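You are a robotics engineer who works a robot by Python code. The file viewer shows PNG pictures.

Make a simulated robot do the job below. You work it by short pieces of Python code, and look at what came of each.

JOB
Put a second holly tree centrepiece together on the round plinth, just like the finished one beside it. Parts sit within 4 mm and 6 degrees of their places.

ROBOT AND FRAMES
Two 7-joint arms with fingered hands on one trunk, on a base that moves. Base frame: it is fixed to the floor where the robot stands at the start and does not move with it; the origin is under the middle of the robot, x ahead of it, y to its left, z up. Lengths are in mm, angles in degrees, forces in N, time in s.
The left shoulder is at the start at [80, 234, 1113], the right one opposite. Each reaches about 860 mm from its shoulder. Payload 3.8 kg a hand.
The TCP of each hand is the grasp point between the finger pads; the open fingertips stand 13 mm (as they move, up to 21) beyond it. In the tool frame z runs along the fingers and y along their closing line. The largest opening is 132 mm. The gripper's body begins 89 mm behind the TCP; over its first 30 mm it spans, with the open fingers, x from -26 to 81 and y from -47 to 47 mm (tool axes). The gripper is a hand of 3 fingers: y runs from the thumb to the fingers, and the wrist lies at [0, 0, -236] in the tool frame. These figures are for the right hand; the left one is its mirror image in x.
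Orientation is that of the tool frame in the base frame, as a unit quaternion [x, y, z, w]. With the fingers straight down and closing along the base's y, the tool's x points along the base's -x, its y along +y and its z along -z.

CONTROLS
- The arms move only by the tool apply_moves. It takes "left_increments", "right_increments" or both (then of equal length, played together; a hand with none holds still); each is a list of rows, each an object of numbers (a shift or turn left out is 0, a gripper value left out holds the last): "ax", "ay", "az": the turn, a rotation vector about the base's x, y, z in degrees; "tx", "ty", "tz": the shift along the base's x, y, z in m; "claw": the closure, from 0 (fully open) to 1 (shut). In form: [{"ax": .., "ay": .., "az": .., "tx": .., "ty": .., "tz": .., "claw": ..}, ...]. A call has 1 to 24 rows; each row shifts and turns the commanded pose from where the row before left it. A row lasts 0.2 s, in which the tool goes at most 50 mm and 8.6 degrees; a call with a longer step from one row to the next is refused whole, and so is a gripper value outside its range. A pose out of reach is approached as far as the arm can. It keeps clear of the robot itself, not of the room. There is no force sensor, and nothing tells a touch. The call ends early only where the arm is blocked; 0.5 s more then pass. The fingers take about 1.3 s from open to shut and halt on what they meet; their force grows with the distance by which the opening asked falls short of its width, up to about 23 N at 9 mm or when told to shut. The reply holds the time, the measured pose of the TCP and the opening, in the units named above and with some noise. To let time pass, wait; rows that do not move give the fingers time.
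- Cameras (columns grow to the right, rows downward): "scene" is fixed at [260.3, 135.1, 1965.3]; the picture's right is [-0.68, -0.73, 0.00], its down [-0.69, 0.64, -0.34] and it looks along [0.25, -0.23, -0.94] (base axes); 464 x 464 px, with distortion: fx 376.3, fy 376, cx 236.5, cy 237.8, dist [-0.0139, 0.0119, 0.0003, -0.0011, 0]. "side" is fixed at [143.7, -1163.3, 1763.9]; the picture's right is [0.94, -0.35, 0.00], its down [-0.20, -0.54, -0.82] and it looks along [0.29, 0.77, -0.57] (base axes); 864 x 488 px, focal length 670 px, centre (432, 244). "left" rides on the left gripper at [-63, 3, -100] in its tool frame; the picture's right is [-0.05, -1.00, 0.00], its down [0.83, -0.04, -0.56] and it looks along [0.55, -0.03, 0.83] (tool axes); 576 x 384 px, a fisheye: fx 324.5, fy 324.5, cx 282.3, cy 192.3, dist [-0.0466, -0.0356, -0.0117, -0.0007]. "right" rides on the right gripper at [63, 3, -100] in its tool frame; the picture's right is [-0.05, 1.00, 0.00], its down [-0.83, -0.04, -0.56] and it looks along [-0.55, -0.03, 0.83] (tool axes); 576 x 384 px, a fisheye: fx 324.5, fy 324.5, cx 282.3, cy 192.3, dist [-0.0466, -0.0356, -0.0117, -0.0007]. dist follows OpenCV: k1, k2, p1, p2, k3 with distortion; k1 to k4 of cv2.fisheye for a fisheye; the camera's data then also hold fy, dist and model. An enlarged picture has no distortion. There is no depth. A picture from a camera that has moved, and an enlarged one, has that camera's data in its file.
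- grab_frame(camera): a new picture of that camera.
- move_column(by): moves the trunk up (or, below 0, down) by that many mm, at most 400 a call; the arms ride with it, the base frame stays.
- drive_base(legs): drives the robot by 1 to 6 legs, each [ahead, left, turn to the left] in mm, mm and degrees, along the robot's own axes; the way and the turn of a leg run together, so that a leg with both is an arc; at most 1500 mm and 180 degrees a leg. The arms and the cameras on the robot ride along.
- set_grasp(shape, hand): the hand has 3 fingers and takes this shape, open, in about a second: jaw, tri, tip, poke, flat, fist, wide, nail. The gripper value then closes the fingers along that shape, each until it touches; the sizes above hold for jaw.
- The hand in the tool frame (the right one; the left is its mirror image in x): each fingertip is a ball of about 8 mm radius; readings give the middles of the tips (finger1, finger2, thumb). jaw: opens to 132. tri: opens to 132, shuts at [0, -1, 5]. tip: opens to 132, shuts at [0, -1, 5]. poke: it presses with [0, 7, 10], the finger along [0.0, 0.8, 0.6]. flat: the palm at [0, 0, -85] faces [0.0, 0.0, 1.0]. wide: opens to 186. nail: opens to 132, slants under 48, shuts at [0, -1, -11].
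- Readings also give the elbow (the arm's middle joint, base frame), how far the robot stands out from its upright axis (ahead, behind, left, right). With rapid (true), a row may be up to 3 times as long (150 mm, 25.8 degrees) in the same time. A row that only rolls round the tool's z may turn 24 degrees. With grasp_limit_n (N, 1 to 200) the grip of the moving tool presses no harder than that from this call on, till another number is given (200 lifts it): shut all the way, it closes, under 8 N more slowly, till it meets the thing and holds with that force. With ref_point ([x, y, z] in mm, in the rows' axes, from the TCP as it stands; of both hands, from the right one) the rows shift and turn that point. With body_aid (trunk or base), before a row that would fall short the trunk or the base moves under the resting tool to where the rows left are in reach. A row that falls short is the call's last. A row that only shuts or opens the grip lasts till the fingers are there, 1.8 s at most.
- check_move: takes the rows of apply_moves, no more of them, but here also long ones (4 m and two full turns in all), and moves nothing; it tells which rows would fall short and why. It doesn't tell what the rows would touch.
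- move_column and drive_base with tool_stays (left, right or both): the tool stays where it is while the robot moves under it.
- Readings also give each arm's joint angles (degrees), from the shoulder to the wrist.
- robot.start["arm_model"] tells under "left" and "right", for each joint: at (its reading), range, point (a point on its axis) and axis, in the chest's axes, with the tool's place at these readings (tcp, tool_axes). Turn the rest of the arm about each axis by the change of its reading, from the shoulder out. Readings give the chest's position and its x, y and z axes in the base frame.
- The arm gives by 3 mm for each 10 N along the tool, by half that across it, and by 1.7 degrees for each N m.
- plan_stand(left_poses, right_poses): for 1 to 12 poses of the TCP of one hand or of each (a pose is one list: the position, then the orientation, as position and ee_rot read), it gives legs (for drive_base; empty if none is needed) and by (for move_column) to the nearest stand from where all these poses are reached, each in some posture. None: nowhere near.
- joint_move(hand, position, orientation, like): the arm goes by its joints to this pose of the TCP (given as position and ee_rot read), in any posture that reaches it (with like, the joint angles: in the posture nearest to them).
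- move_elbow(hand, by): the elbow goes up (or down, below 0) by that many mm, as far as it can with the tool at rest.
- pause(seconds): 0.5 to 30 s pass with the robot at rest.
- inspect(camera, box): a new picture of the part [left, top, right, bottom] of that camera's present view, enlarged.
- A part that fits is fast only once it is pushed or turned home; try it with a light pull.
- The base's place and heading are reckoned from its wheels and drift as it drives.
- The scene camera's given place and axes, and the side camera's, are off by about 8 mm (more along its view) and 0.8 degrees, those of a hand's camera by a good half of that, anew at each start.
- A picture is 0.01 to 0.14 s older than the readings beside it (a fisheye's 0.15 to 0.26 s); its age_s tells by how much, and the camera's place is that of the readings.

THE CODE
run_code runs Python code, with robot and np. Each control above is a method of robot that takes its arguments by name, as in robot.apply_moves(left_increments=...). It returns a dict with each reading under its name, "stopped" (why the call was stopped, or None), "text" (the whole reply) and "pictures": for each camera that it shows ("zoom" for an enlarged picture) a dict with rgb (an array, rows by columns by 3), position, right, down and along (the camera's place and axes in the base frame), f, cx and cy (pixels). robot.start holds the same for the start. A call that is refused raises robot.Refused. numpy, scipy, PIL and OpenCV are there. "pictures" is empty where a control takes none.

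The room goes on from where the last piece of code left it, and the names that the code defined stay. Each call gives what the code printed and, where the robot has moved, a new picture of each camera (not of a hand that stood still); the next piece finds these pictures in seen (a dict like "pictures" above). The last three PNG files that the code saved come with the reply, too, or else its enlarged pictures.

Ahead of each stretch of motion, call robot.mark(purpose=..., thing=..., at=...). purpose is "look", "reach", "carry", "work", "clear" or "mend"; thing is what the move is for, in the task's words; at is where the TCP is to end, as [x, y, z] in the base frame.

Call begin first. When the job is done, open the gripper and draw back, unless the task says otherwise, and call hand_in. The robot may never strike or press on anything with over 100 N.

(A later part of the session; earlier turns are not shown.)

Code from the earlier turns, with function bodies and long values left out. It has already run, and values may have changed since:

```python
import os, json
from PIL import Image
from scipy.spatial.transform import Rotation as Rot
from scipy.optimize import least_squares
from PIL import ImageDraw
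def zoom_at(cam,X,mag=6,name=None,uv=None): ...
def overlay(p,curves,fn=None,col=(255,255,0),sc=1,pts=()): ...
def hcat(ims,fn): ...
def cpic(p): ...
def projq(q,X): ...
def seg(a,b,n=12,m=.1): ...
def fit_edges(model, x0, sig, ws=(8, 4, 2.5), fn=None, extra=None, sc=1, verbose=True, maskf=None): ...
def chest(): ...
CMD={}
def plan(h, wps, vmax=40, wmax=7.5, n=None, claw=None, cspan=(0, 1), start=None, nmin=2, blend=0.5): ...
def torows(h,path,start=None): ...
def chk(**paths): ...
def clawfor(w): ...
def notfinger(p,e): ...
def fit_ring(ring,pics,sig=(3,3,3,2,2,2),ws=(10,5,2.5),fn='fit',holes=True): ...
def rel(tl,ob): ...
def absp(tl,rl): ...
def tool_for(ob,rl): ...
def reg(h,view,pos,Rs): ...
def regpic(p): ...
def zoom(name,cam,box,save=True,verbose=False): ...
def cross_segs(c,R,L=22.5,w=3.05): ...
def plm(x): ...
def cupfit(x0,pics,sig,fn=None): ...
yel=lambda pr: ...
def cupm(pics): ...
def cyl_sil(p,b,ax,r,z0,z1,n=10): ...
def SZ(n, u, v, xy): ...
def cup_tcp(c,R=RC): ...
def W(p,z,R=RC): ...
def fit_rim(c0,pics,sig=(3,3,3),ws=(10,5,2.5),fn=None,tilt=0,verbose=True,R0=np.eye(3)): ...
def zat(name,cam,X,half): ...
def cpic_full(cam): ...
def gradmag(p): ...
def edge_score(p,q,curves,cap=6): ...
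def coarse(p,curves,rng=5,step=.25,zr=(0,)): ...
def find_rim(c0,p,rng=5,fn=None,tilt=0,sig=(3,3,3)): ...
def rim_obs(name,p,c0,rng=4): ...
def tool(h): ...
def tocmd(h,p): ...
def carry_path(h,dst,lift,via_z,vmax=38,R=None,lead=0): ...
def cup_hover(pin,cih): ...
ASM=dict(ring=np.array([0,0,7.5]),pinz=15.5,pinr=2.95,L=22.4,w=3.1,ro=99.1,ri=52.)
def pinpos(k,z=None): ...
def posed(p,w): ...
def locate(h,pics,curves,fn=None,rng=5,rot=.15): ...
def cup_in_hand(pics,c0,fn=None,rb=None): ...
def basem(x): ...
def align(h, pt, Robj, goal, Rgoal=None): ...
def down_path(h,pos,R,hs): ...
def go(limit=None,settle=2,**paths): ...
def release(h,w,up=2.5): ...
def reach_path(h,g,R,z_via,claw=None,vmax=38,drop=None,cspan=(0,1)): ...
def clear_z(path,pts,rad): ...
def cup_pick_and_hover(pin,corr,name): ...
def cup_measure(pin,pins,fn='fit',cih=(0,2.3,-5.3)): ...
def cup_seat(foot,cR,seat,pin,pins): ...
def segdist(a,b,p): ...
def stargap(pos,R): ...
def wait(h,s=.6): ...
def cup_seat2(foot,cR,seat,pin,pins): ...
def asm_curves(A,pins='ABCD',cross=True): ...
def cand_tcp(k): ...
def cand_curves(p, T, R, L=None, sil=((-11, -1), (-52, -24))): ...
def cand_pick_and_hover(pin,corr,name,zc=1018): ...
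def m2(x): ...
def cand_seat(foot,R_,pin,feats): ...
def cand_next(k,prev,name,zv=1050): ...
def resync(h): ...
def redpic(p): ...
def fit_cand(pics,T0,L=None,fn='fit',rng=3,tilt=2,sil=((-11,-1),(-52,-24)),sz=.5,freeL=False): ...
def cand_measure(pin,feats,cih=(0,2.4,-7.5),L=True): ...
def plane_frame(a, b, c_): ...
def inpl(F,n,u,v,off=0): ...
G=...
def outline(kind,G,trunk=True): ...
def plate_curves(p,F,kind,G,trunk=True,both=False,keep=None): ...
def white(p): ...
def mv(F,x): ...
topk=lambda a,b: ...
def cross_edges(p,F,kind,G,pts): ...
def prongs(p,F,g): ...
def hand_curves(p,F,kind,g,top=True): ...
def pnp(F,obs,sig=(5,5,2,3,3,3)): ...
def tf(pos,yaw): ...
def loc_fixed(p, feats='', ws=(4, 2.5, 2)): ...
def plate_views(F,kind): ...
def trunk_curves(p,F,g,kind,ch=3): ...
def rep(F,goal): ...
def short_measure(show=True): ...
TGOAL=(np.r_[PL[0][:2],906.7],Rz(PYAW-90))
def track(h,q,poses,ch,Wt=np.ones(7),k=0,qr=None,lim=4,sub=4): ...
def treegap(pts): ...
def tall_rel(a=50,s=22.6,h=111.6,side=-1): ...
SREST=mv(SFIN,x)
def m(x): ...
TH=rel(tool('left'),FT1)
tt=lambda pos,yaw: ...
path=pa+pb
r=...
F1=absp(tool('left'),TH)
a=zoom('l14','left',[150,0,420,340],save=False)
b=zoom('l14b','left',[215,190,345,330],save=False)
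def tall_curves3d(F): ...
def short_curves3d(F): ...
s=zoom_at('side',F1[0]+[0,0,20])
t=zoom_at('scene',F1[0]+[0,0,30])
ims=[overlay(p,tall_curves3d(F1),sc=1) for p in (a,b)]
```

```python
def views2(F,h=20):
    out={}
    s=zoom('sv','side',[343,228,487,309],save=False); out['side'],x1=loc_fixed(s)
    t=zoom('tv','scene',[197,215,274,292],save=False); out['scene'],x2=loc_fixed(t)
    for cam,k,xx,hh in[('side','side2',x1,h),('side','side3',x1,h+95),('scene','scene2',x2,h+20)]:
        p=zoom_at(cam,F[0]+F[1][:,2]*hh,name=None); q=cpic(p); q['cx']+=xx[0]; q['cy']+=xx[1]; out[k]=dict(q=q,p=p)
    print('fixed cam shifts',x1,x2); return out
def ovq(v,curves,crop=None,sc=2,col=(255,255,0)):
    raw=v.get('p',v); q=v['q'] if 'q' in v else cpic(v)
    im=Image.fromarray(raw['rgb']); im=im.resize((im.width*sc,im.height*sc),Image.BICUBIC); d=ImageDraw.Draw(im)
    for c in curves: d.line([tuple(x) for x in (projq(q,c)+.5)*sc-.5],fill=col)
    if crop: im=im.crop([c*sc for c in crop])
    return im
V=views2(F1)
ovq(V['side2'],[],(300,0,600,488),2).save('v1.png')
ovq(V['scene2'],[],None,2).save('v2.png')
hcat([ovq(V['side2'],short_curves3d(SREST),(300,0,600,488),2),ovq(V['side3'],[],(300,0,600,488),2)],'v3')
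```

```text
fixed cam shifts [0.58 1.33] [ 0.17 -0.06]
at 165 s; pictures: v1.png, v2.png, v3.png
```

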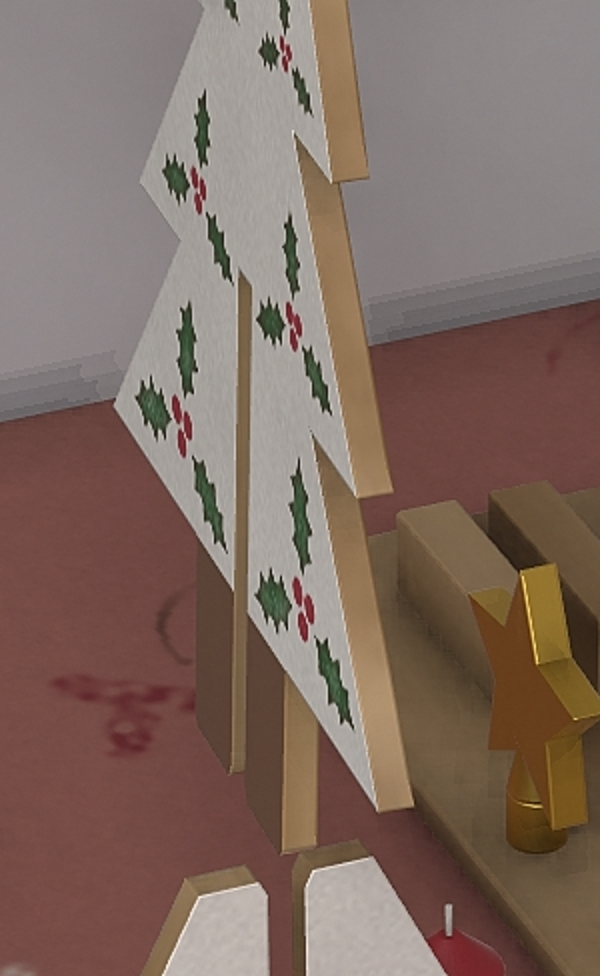

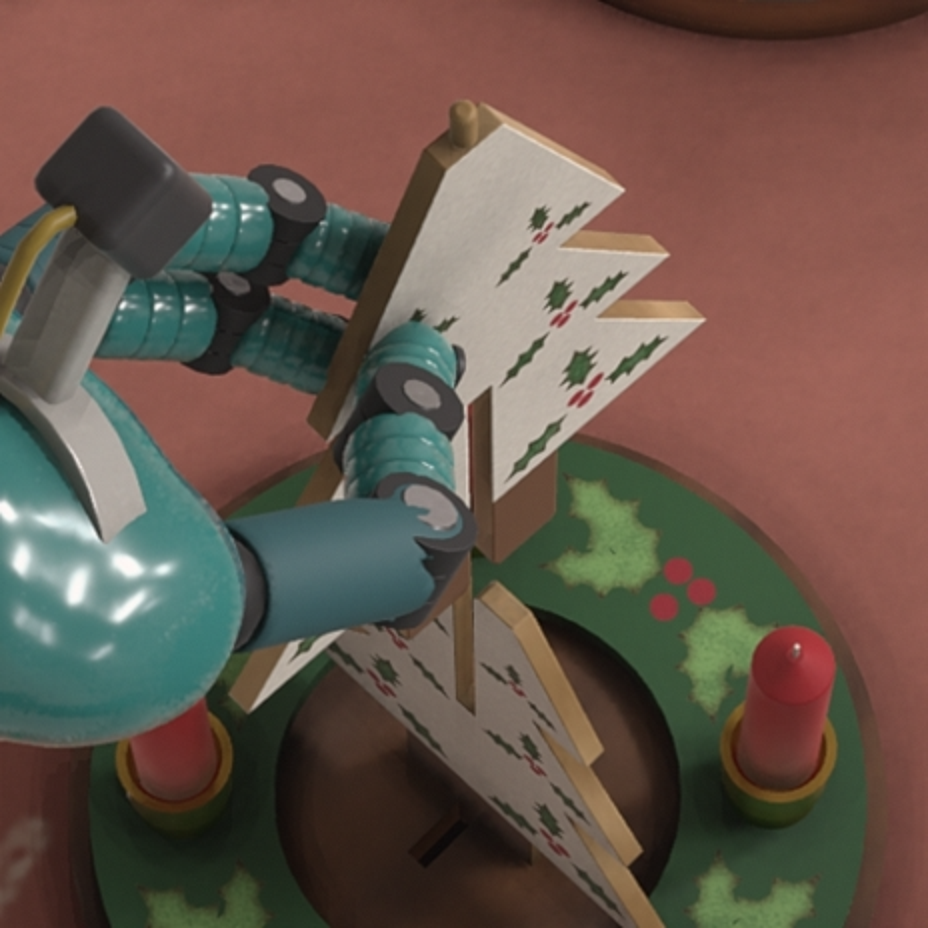

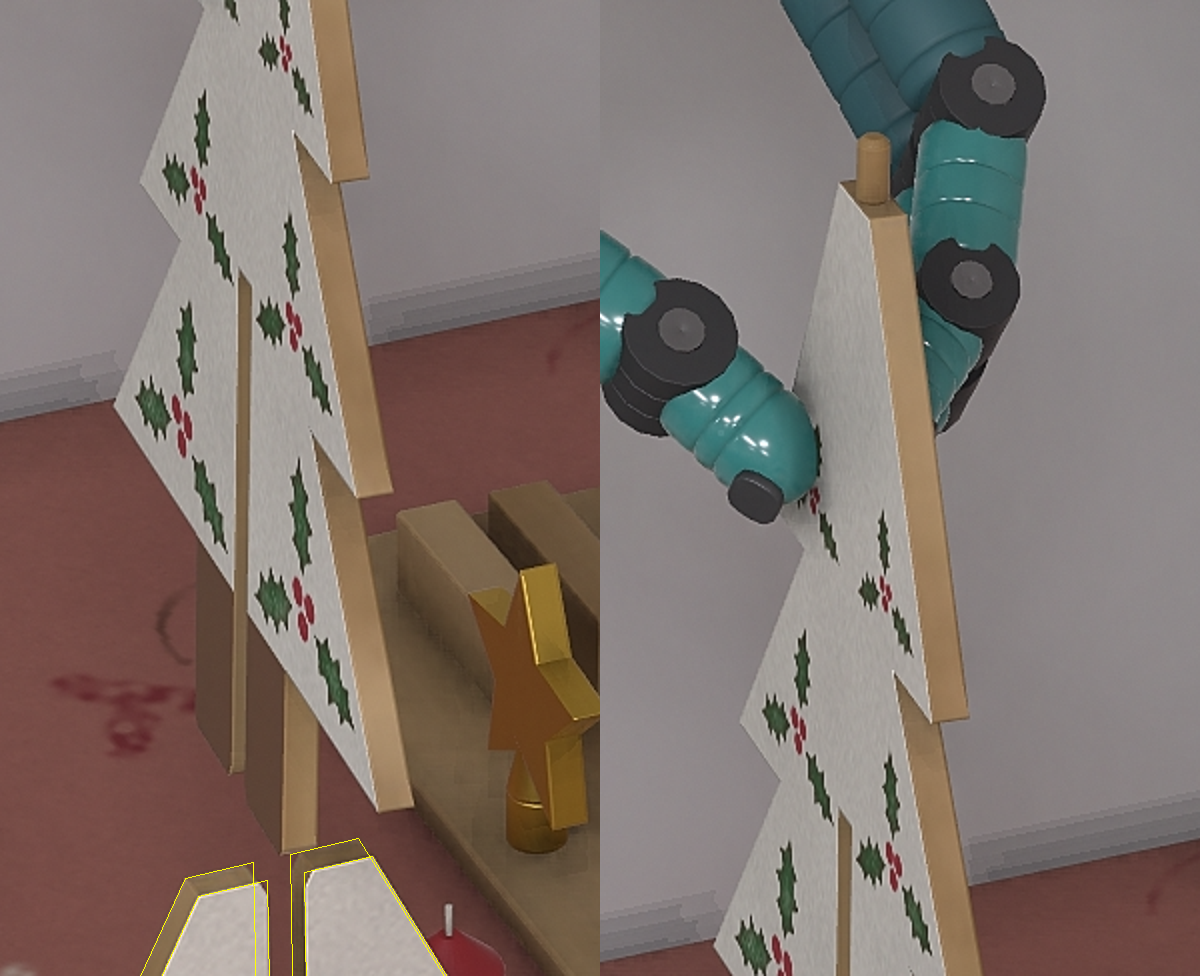

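```python
def pnp2(F,obs,sig=(5,5,5,5,5,5)):
    qs=[o[0]['q'] if 'q' in o[0] else cpic(o[0]) for o in obs]
    def f(x):
        Fx=mv(F,x); return np.r_[np.ravel([projq(q,(Fx[0]+Fx[1]@np.array(o[1],float))[None])[0]-o[2] for q,o in zip(qs,obs)]),x/np.array(sig)]
    s=least_squares(f,np.zeros(6)); print('pnp',s.x,'res',s.fun[:-6].reshape(-1,2).round(1).tolist()); return mv(F,s.x)
g=G; e=3.0
S2=lambda u,v:(300+u/2-.25,v/2-.25); C2=lambda u,v:(u/2-.25,v/2-.25)
obs=[(V['side2'],(g['w1'],-e,0),S2(378,809)),(V['side2'],(g['w1'],e,0),S2(413,804)),(V['side2'],(-g['w1'],-e,0),S2(114,403)),
(V['side2'],(g['w2'],-e,g['h2']),S2(357,496)),(V['side2'],(g['w2'],e,g['h2']),S2(393,491)),(V['side2'],(-g['w2'],-e,g['h2']),S2(140,181)),
(V['side2'],(g['w3'],-e,g['h3']),S2(331,182)),(V['side2'],(g['w3'],e,g['h3']),S2(369,177)),
(V['side3'],(g['wt'],-e,g['ht']),S2(269,219)),(V['side3'],(g['wt'],e,g['ht']),S2(306,214)),(V['side3'],(-g['wt'],-e,g['ht']),S2(239,183)),
(V['scene2'],(g['w1'],-e,0),C2(705,319)),(V['scene2'],(g['w2'],-e,g['h2']),C2(668,254)),(V['scene2'],(g['w3'],-e,g['h3']),C2(624,190)),(V['scene2'],(g['wt'],-e,g['ht']),C2(503,123)),(V['scene2'],(-g['w1'],-e,0),C2(248,713)),(V['scene2'],(-g['w3'],-e,g['h3']),C2(329,441)),
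(b,(-g['w1'],e,0),(246,444)),(b,(-g['w1'],-e,0),(280,446)),(b,(-g['w2'],e,g['h2']),(244,354)),(b,(-g['w2'],-e,g['h2']),(287,357)),(b,(-g['w3'],e,g['h3']),(243,196)),(b,(-g['w3'],-e,g['h3']),(301,199)),
(a,(-g['wt'],e,g['ht']),(271,139)),(a,(-g['wt'],-e,g['ht']),(305,142))]
F2=pnp2(F1,obs); rep(F2,TGOAL)
def tall_model(F,a,b,V,vis=True,usehand=True):
    o=[]
    if usehand: o+=hand_curves(a,F,'tall',G,top=True)+hand_curves(b,F,'tall',G,top=False)
    o+=plate_curves(V['side2'],F,'tall',G,False)+plate_curves(V['side3'],F,'tall',G,False)+plate_curves(V['scene2'],F,'tall',G,False,keep=lambda a,b:a[0]>0)
    for k in('side2','side3'):
        f=lambda s,h:F[0]+F[1]@[s,G['th']/2,h]
        for i,(p0,p1) in enumerate([((G['w1'],0),(G['n1']+10,G['h2']*(1-10/(G['w1']-G['n1'])))),((G['w2'],G['h2']),(G['n2']+10,G['h3']-(G['h3']-G['h2'])*10/(G['w2']-G['n2']))),((G['w3'],G['h3']),(G['wt'],G['ht']))]):
            o.append((V[k],*seg(f(*p0),f(*p1),10,.1)))
    if vis: o+=trunk_curves(V['side2'],F,G,'tall')
    return o
x=fit_edges(lambda x:tall_model(mv(F2,x),a,b,V),np.zeros(6),[1,1,1,1,1,1],ws=(4,2.5,2),fn='fit',maskf=notfinger); F3=mv(F2,x); rep(F3,TGOAL)
x=fit_edges(lambda x:tall_model(mv(F2,x),a,b,V,usehand=False),np.zeros(6),[1,1,1,1,1,1],ws=(4,2.5,2),maskf=notfinger); F4=mv(F2,x); rep(F4,TGOAL)
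hcat([ovq(V['side2'],tall_curves3d(F3),(300,0,600,488),2),ovq(V['scene2'],tall_curves3d(F3)+short_curves3d(SREST),None,2)],'v1')
```

```text
pnp [-2.43  2.02  2.23  1.15  1.3  -2.72] res [[0.0, 1.1], [0.7, 0.4], [-0.9, 0.3], [-0.4, 0.7], [0.1, 0.2], [-1.2, -0.9], [-0.1, -0.5], [-0.3, -0.8], [-0.6, 1.1], [-0.1, 1.2], [-1.3, -0.6], [1.5, -1.5], [1.7, -1.6], [0.9, -1.7], [0.2, -0.9], [-0.2, -0.3], [-1.7, -0.3], [-1.3, -0.4], [-0.2, 0.5], [-0.5, 0.7], [0.7, 1.3], [0.2, -1.2], [0.7, 0.5], [-2.6, 0.4], [0.9, 0.2]]
foot - slot (plinth axes) [ -3.56   2.63 177.28] rot [ 1.05  1.3  -2.93]
n 505 inl 0.9 med 0.4 x [ 0.23  0.12 -0.92  0.37 -0.03  0.13] sd [0.04 0.08 0.12 0.06 0.02 0.04]
foot - slot (plinth axes) [ -3.29   2.99 176.36] rot [ 1.42  1.29 -2.8 ]
n 375 inl 0.91 med 0.29 x [ 0.1  -0.29 -0.45  0.36  0.03 -0.06] sd [0.06 0.14 0.13 0.1  0.05 0.06]
foot - slot (plinth axes) [ -3.47   2.58 176.84] rot [ 1.41  1.34 -2.99]
at 165 s; pictures: v1.png
```

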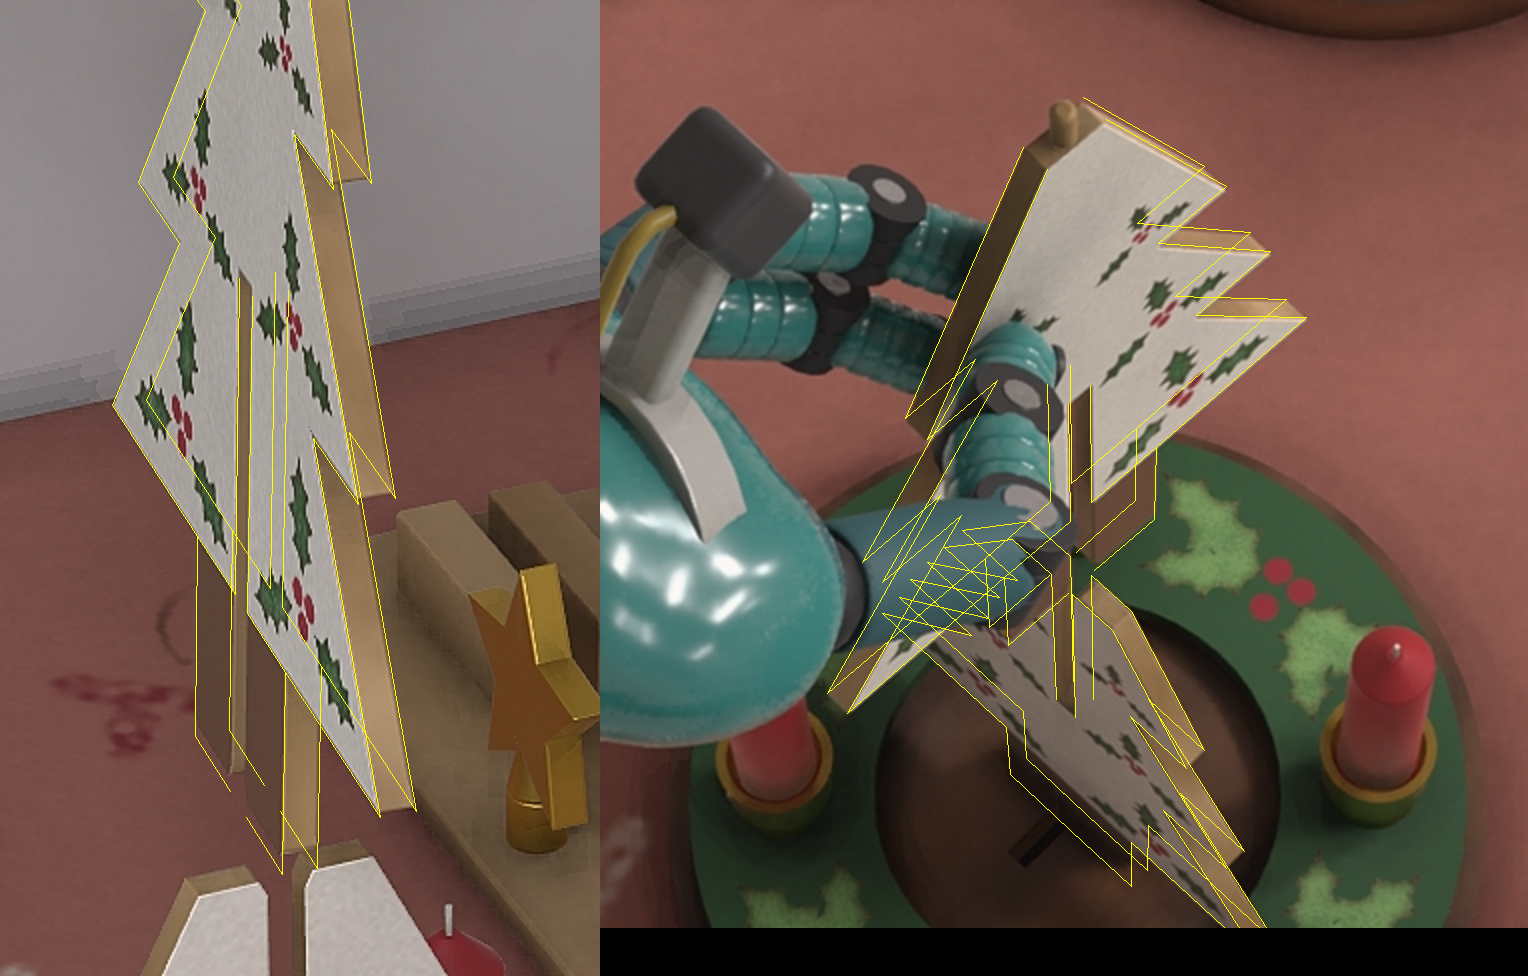

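```python
Fm=mv(F2,np.r_[.1,-.1,-.4,.3,0,0]); foot=rep(Fm,TGOAL)
TH=rel(tool('left'),Fm)
gfoot=TGOAL[0]+[0,0,G['hb']]
pos,R=align('left',foot,Fm[1],gfoot,TGOAL[1]); print(pos, CMD['left'][0])
h0=Fm[0][2]-TGOAL[0][2]; print(h0)
Rm=Rot.from_rotvec(.55*Rot.from_matrix(R@CMD['left'][1].T).as_rotvec()).as_matrix()@CMD['left'][1]
p0=CMD['left'][0]; p1=pos+[0,0,h0-3]
path=[(p0+.55*(p1-p0),Rm,None)]+down_path('left',pos,R,[h0-3,h0-6,h0-10,h0-15,h0-22,h0-33,h0-48,h0-64,h0-78,108,106])
chk(left=path)
```

```text
foot - slot (plinth axes) [ -3.45   2.72 176.88] rot [ 1.35  1.31 -2.93]
[ 505.5   -58.95 1018.53] [ 506.61  -60.05 1214.2 ]
195.1392839419268
[12] every row is in reach
at 165 s; pictures: scene, side
```

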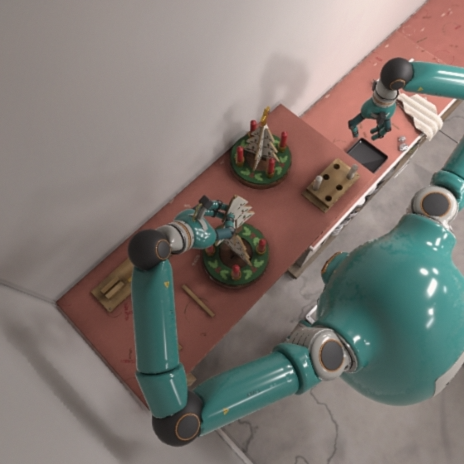

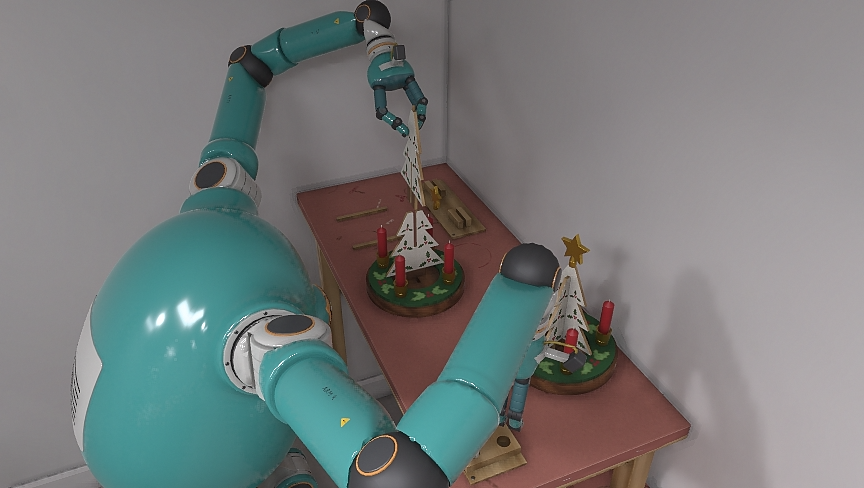

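```python
r=go(left=path[:2]+down_path('left',pos,R,[h0-6,h0-9]),settle=3)
def tall_measure(hv=20,usehand=True,vis=True,boxb=[215,150,365,340]):
    global a,b,V
    a=zoom('l15','left',[130,0,440,384],save=False); b=zoom('l15b','left',boxb,save=False)
    locate('left',[b,a],asm_curves(ASM,'bd'),rng=4)
    F1=absp(tool('left'),TH); V=views2(F1,hv); print('pred',end=' '); rep(F1,TGOAL)
    x=fit_edges(lambda x:tall_model(mv(F1,x),a,b,V,vis,False),np.zeros(6),[1,1,1,1,1,1],ws=(6,4,2.5,2),maskf=notfinger); Ff=mv(F1,x); print('fixed',end=' '); rep(Ff,TGOAL)
    x=fit_edges(lambda x:tall_model(mv(Ff,x),a,b,V,vis,True),np.zeros(6),[1,1,1,1,1,1],ws=(6,4,2.5,2),maskf=notfinger); F=mv(Ff,x); print('all',end=' '); rep(F,TGOAL)
    hcat([ovq(V['side2'],[],(300,0,600,488),2),ovq(V['scene2'],[],None,2)],'v1')
    hcat([ovq(V['side2'],tall_curves3d(F)+short_curves3d(SREST),(300,0,600,488),2),ovq(V['scene2'],tall_curves3d(F)+short_curves3d(SREST),None,2)],'v2')
    hcat([ovq(a,[],None,1),ovq(b,[],None,1)],'v3')
    return Ff,F
Ff,F=tall_measure(hv=0)
```

```text
left cmd [ 505.5   -58.95 1204.66] state-cmd [ 0.   -0.05  0.  ] read-cmd [0.6  0.35 0.14] rot [ 0.17 -0.13 -0.42] grip 0.5 
   q [136.9, 97.4, -80.8, 106.8, -27.0, 71.5, -135.5] elbow [255.8, 280.3, 1236.3] tips [[-12.1, 9.1, 6.2], [12.0, 9.0, 4.9], [0.6, -8.4, 4.0]]
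t 166.7 stopped None chest [135.3, -241.5, 1102.7] []
n 475 inl 0.68 med 0.42 x [ 0.78 -0.28  0.29  0.02  0.02  0.03] sd [0.51 0.48 0.45 0.07 0.07 0.08]
fixed cam shifts [0.57 1.31] [ 0.15 -0.04]
pred foot - slot (plinth axes) [  0.88   2.08 166.08] rot [ 0.28 -0.03 -0.06]
n 403 inl 0.92 med 0.29 x [ 0.26  0.27  0.32 -0.41 -0.01 -0.22] sd [0.08 0.19 0.14 0.1  0.05 0.06]
fixed foot - slot (plinth axes) [  1.15   2.06 166.4 ] rot [-0.13 -0.05 -0.28]
n 543 inl 0.93 med 0.4 x [-0.05 -0.2  -0.02  0.13 -0.11  0.2 ] sd [0.04 0.09 0.11 0.06 0.02 0.04]
all foot - slot (plinth axes) [  1.16   1.96 166.38] rot [ 0.01 -0.15 -0.08]
at 167 s; pictures: scene, left, side, v1.png, v2.png, v3.png
```

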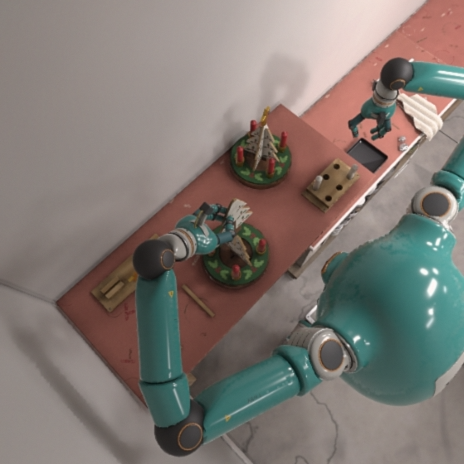

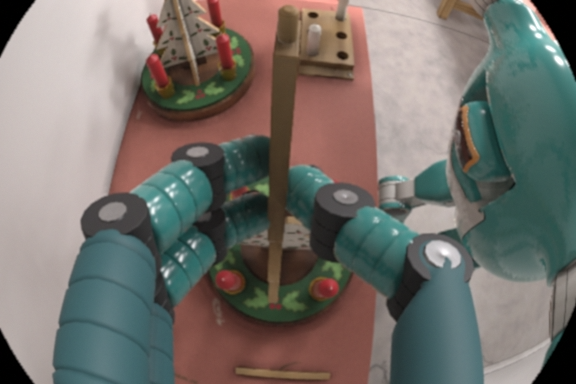

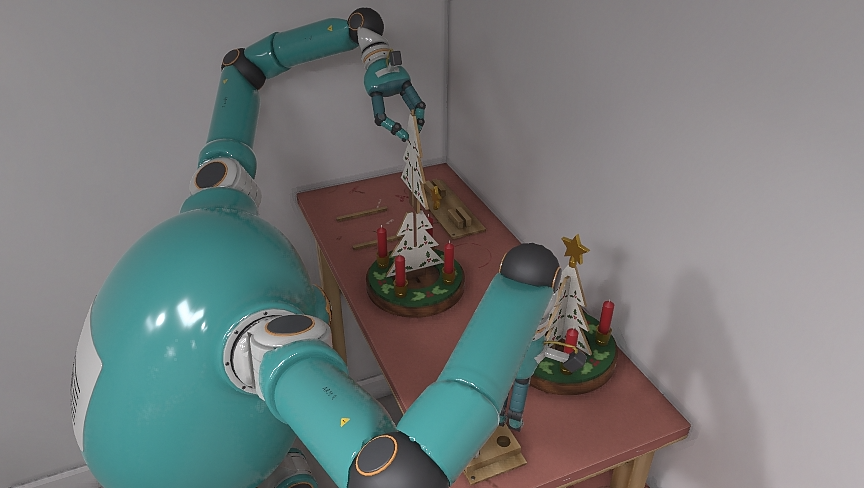

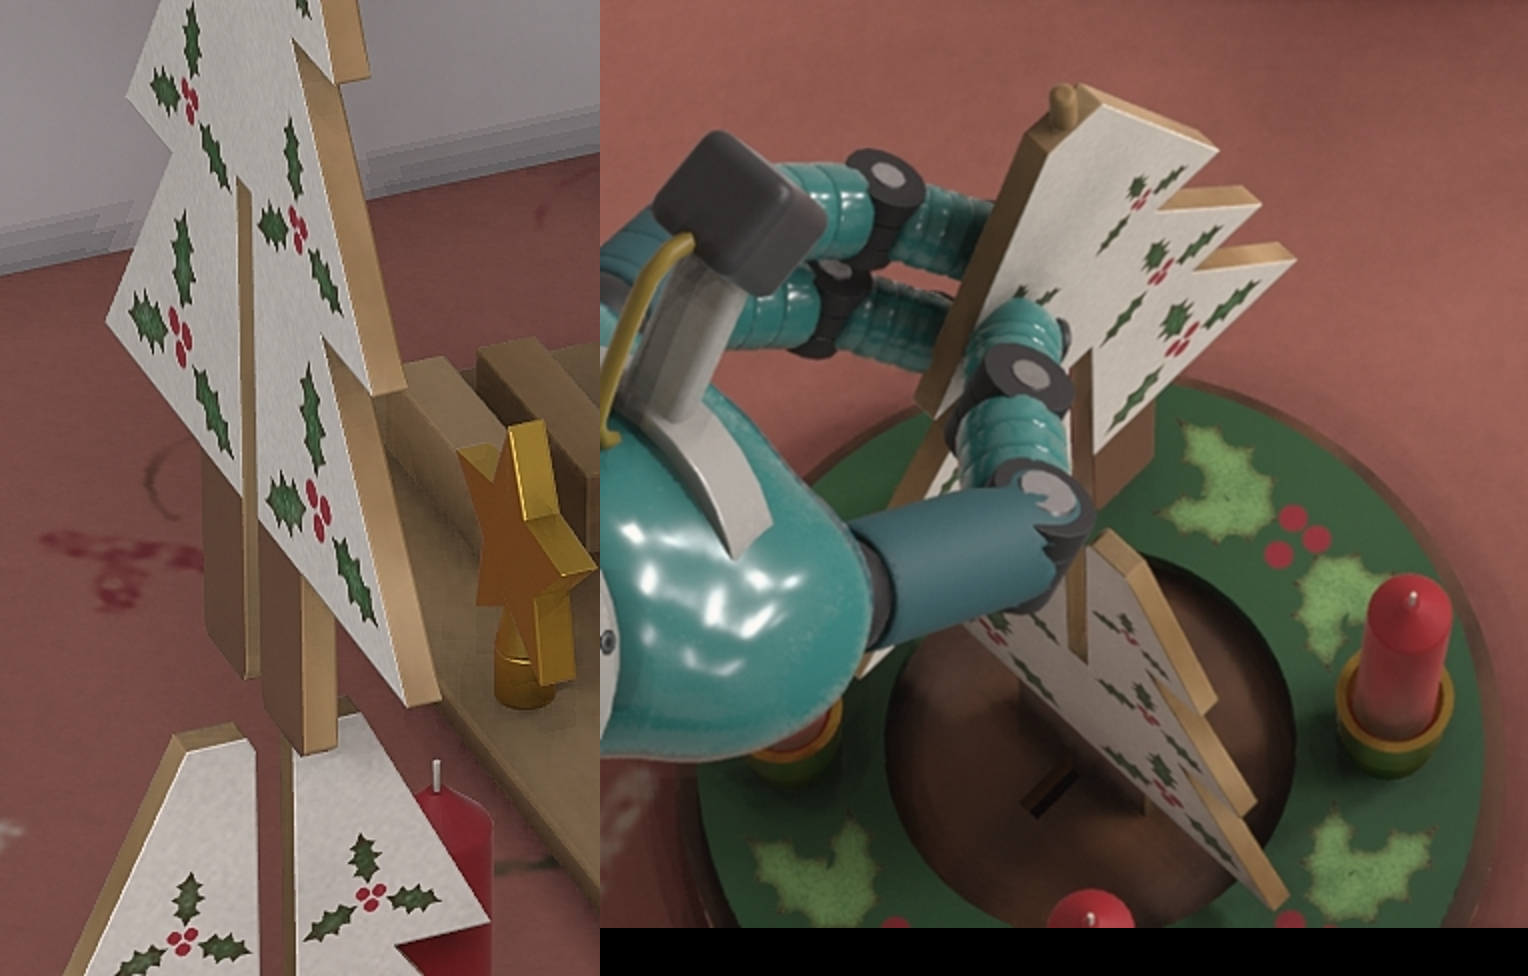

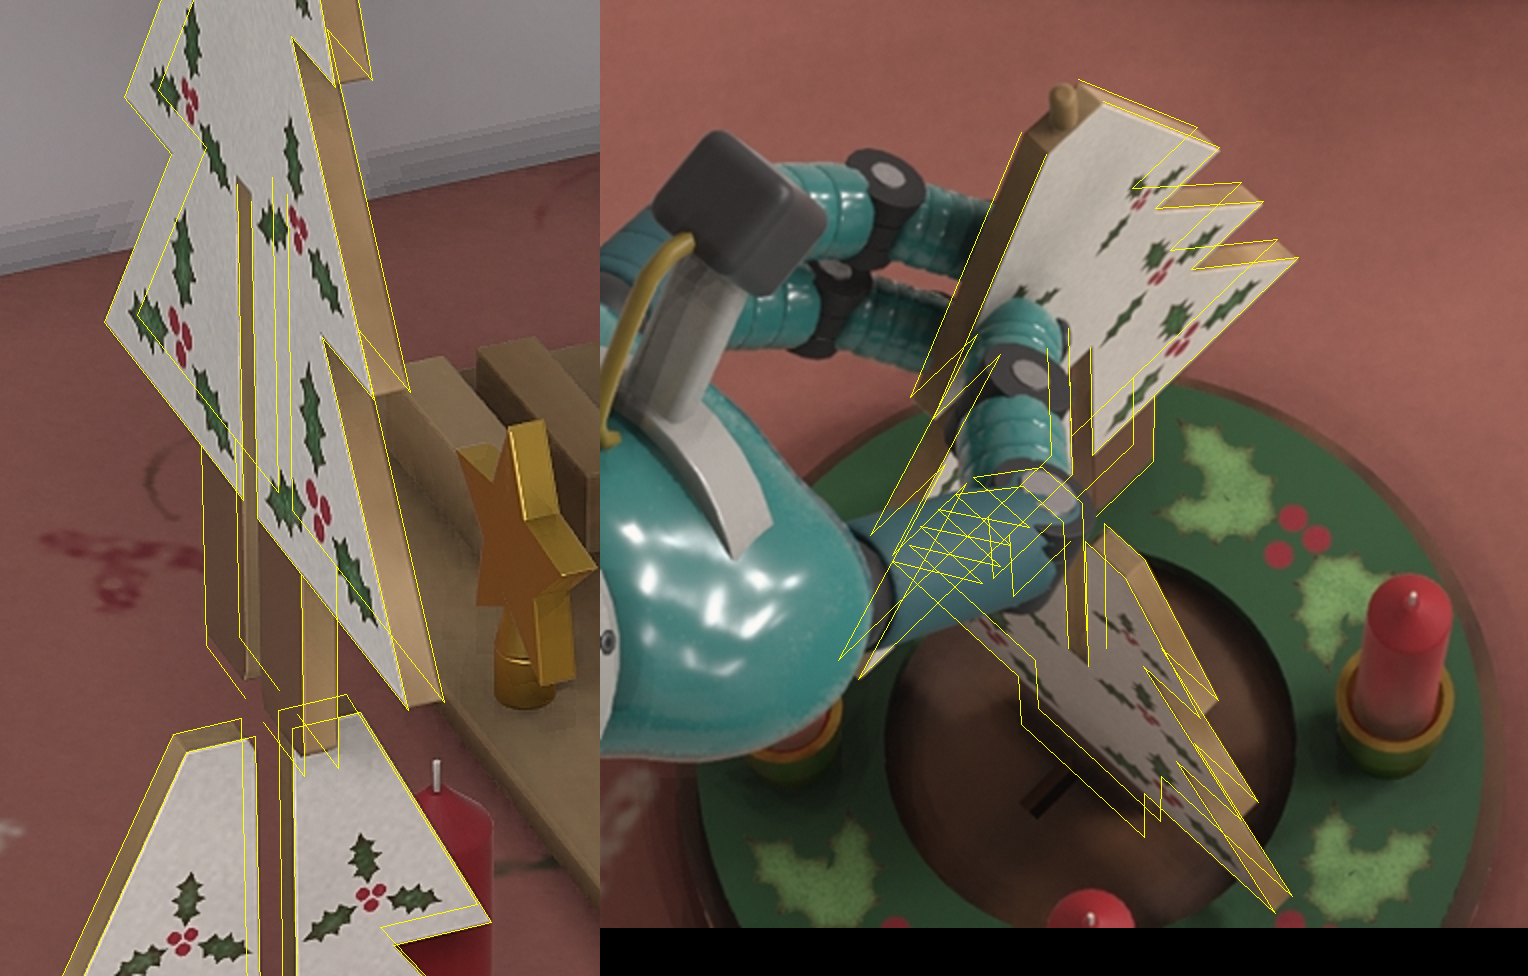

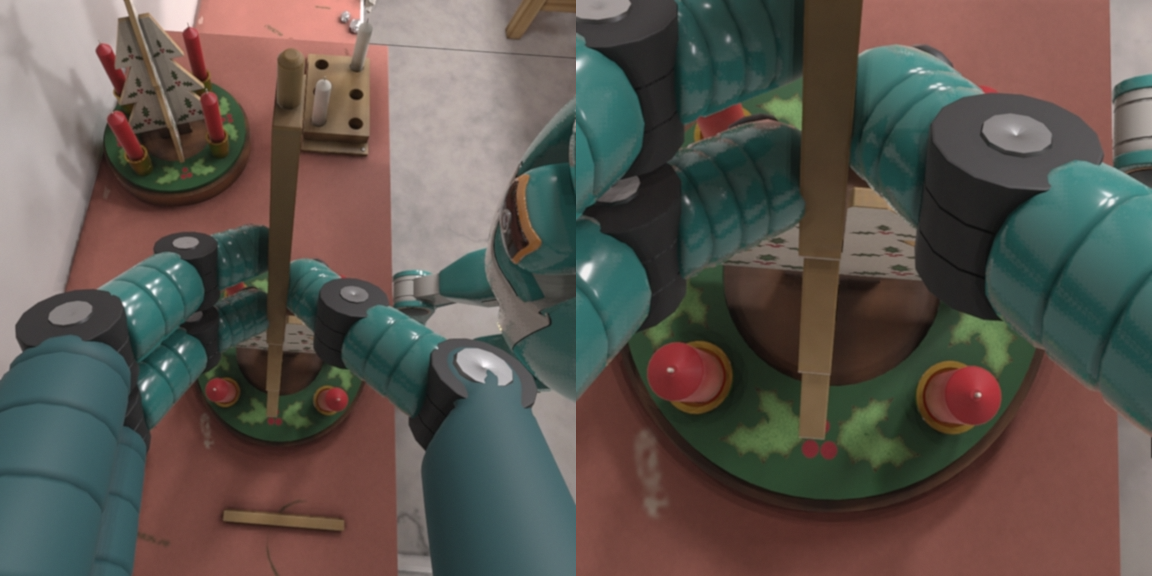

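```python
TH=rel(tool('left'),F); foot=rep(F,TGOAL)
pos,R=align('left',foot,F[1],gfoot,F[1]); h0=F[0][2]-TGOAL[0][2]; print(pos,h0)
path=down_path('left',pos,R,[h0-.5,h0-2,h0-5,h0-9,h0-15,h0-25,h0-40,h0-56,h0-70,108,105])
r=go(left=path,settle=3)
Ff,F=tall_measure(hv=15,vis=False)
```

```text
foot - slot (plinth axes) [  1.16   1.96 166.38] rot [ 0.01 -0.15 -0.08]
[ 504.42  -60.96 1020.  ] 184.66103081151073
left cmd [ 504.42  -60.96 1125.  ] state-cmd [-0.09 -0.04 -0.09] read-cmd [-0.32 -0.54  0.1 ] rot [ 0.17 -0.13 -0.42] grip 0.5 
   q [127.3, 101.2, -82.7, 116.7, -29.2, 61.4, -142.3] elbow [238.8, 292.3, 1220.4] tips [[-12.1, 9.3, 4.9], [12.2, 9.2, 5.1], [-0.0, -8.2, 3.5]]
t 169.6 stopped None chest [135.3, -241.5, 1102.7] []
n 457 inl 0.69 med 0.47 x [ 0.38 -0.91  0.68 -0.04  0.02 -0.04] sd [0.43 0.43 0.25 0.07 0.07 0.06]
fixed cam shifts [0.58 1.33] [ 0.08 -0.02]
pred foot - slot (plinth axes) [-0.53 -0.84 87.08] rot [-0.04 -0.18 -0.15]
n 348 inl 0.91 med 0.3 x [ 0.31  0.33 -1.48  0.02 -0.08 -0.04] sd [0.09 0.18 0.14 0.1  0.05 0.06]
fixed foot - slot (plinth axes) [-0.16 -0.51 85.6 ] rot [-0.02 -0.26 -0.19]
n 482 inl 0.96 med 0.31 x [-0.06 -0.22  0.08 -0.02 -0.03  0.04] sd [0.05 0.09 0.1  0.06 0.03 0.04]
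all foot - slot (plinth axes) [-0.21 -0.74 85.68] rot [-0.04 -0.29 -0.15]
at 170 s; pictures: scene, left, side, v1.png, v2.png, v3.png
```

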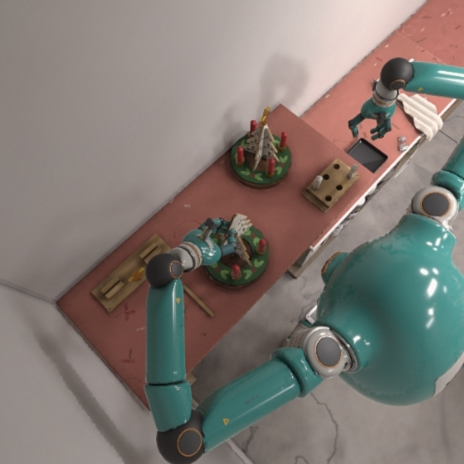

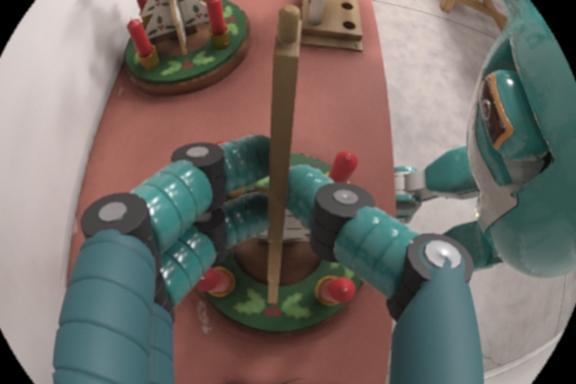

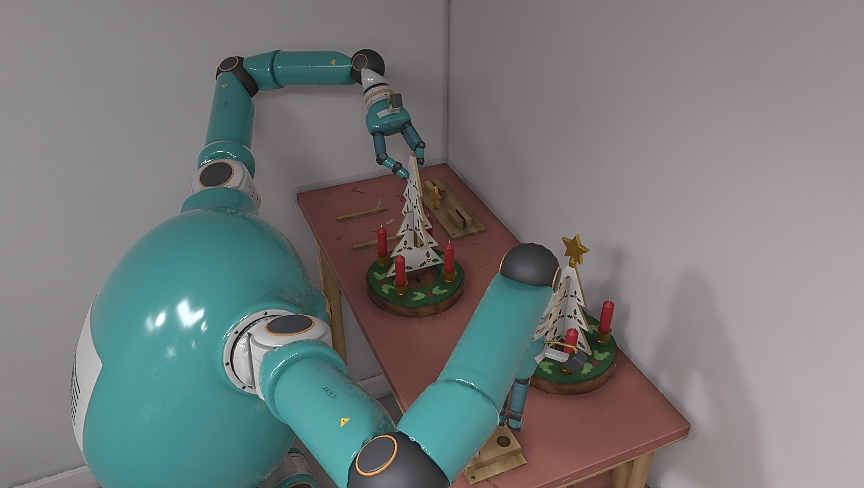

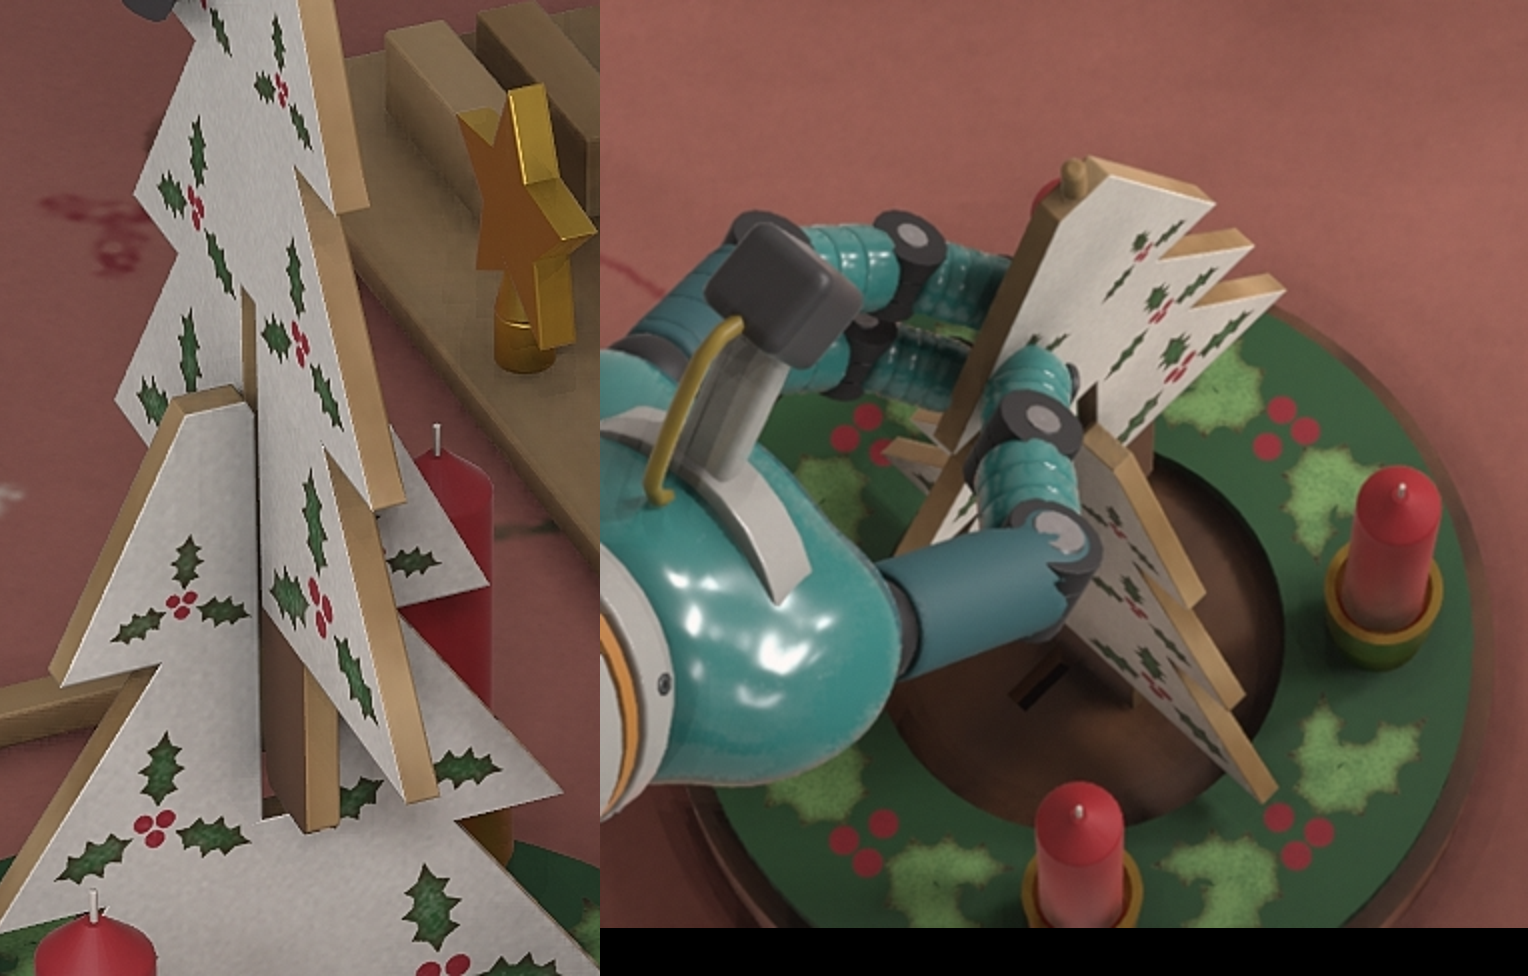

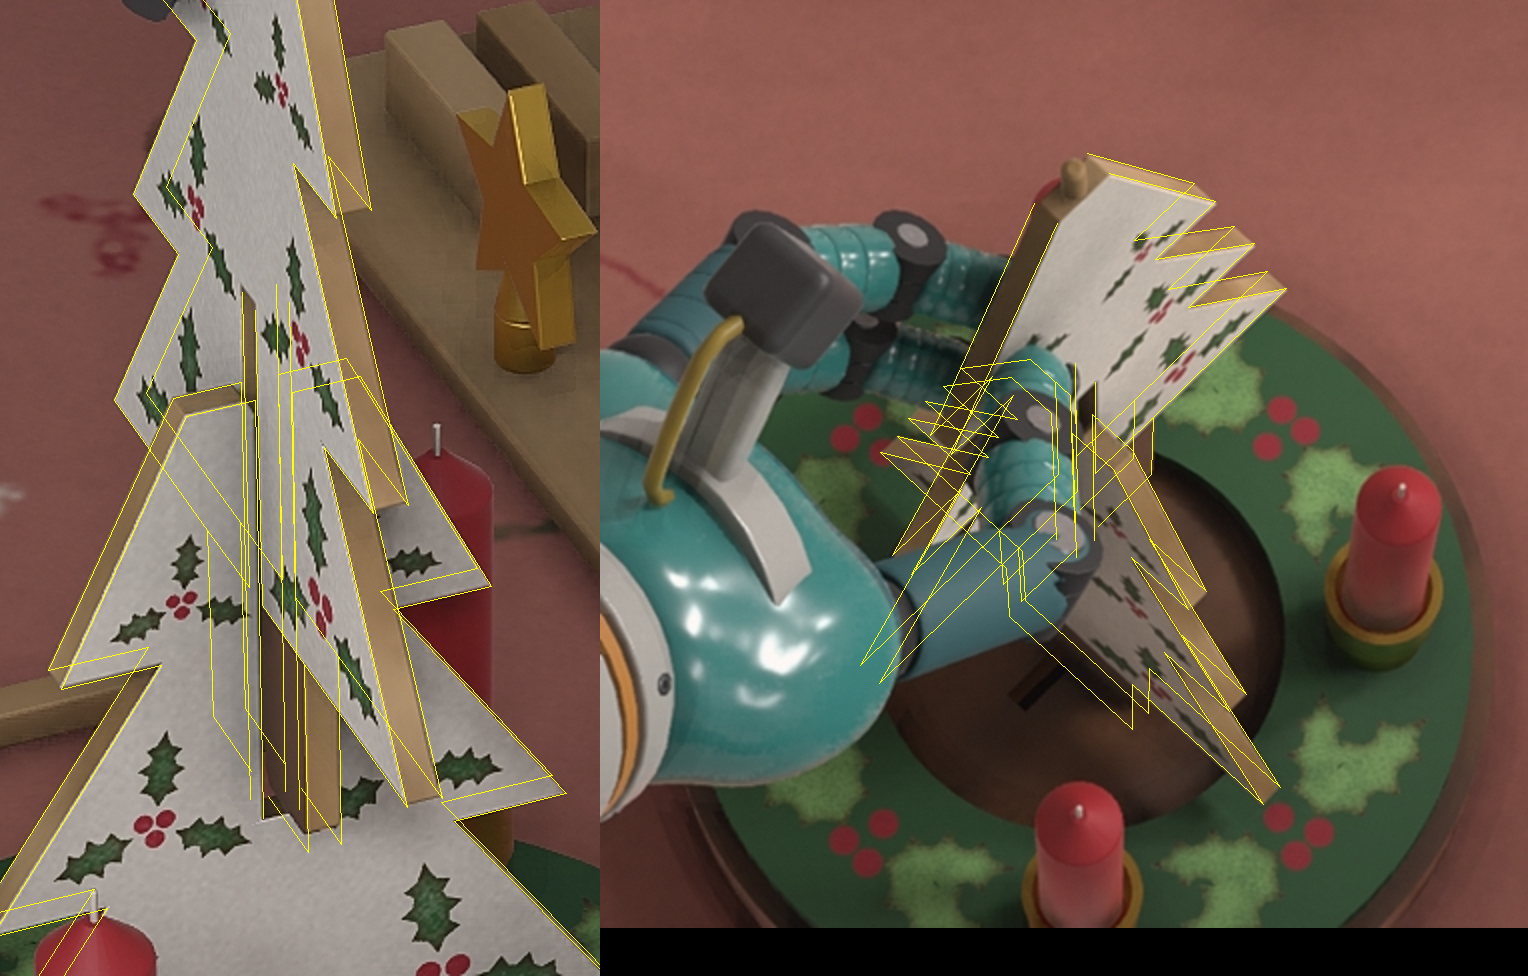

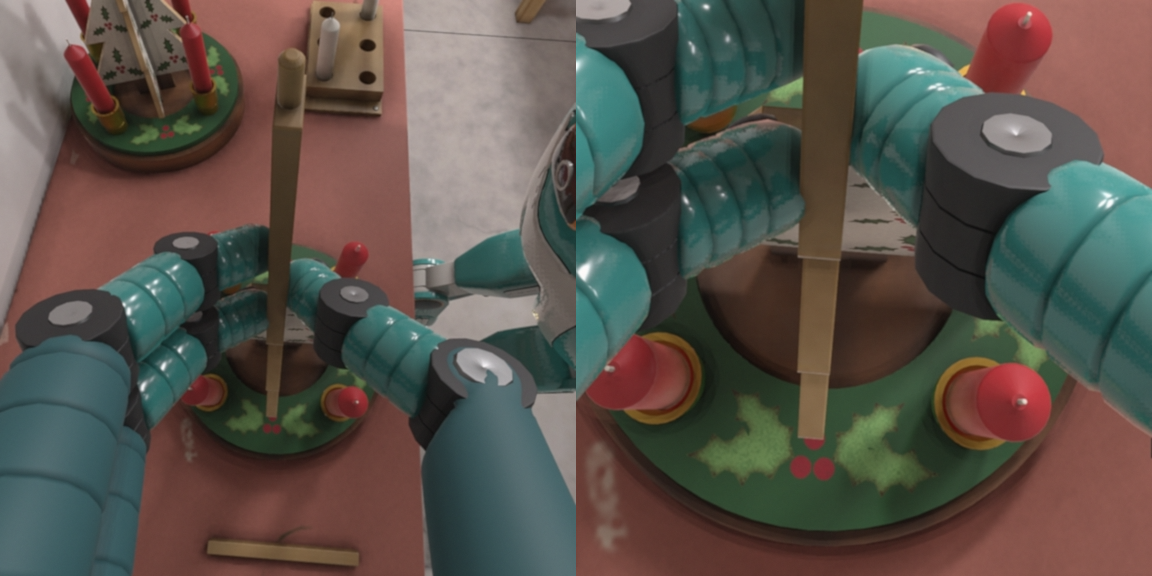

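```python
TH=rel(tool('left'),F); foot=rep(F,TGOAL)
pos,R=align('left',foot,F[1],gfoot+[0,-.15,0],F[1]); h0=F[0][2]-TGOAL[0][2]; print(pos,h0)
robot.mark(purpose='work',thing='tall tree half: slide it down onto the short half',at=list(map(float,pos)))
path=down_path('left',pos,R,[h0-1.5,h0-4,h0-7,h0-10,90])
r=go(left=path,settle=3)
Ff,F=tall_measure(hv=15,vis=False)
os.remove('v2.png')
```

```text
foot - slot (plinth axes) [-0.21 -0.74 85.68] rot [-0.04 -0.29 -0.15]
[ 504.61  -60.36 1021.05] 103.95652846940914
left cmd [ 504.61  -60.36 1111.05] state-cmd [-0.11  0.03 -0.13] read-cmd [ 0.99 -0.24  1.05] rot [ 0.34  0.06 -0.42] grip 0.5 
   q [125.7, 101.3, -83.1, 117.6, -29.6, 59.9, -143.6] elbow [243.8, 291.5, 1218.0] tips [[-11.9, 9.2, 4.6], [12.3, 9.1, 4.8], [-0.4, -8.4, 4.0]]
t 171.3 stopped None chest [135.3, -241.5, 1102.7] []
n 445 inl 0.75 med 0.39 x [ 1.62 -1.4   1.31 -0.14  0.01 -0.  ] sd [0.37 0.57 0.27 0.1  0.07 0.05]
fixed cam shifts [0.58 1.33] [ 0.1  -0.02]
pred foot - slot (plinth axes) [ 1.08 -0.77 72.36] rot [-0.02 -0.22 -0.11]
n 354 inl 0.88 med 0.22 x [-0.17  0.23  0.47  0.1   0.07 -0.1 ] sd [0.09 0.18 0.13 0.1  0.05 0.06]
fixed foot - slot (plinth axes) [ 0.88 -0.46 72.83] rot [ 0.08 -0.15 -0.21]
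n 487 inl 0.92 med 0.28 x [-0.07 -0.13  0.01 -0.06  0.02  0.04] sd [0.05 0.09 0.1  0.06 0.03 0.04]
all foot - slot (plinth axes) [ 0.78 -0.63 72.85] rot [ 0.02 -0.13 -0.17]
at 171 s; pictures: scene, left, side, v1.png, v3.png
```

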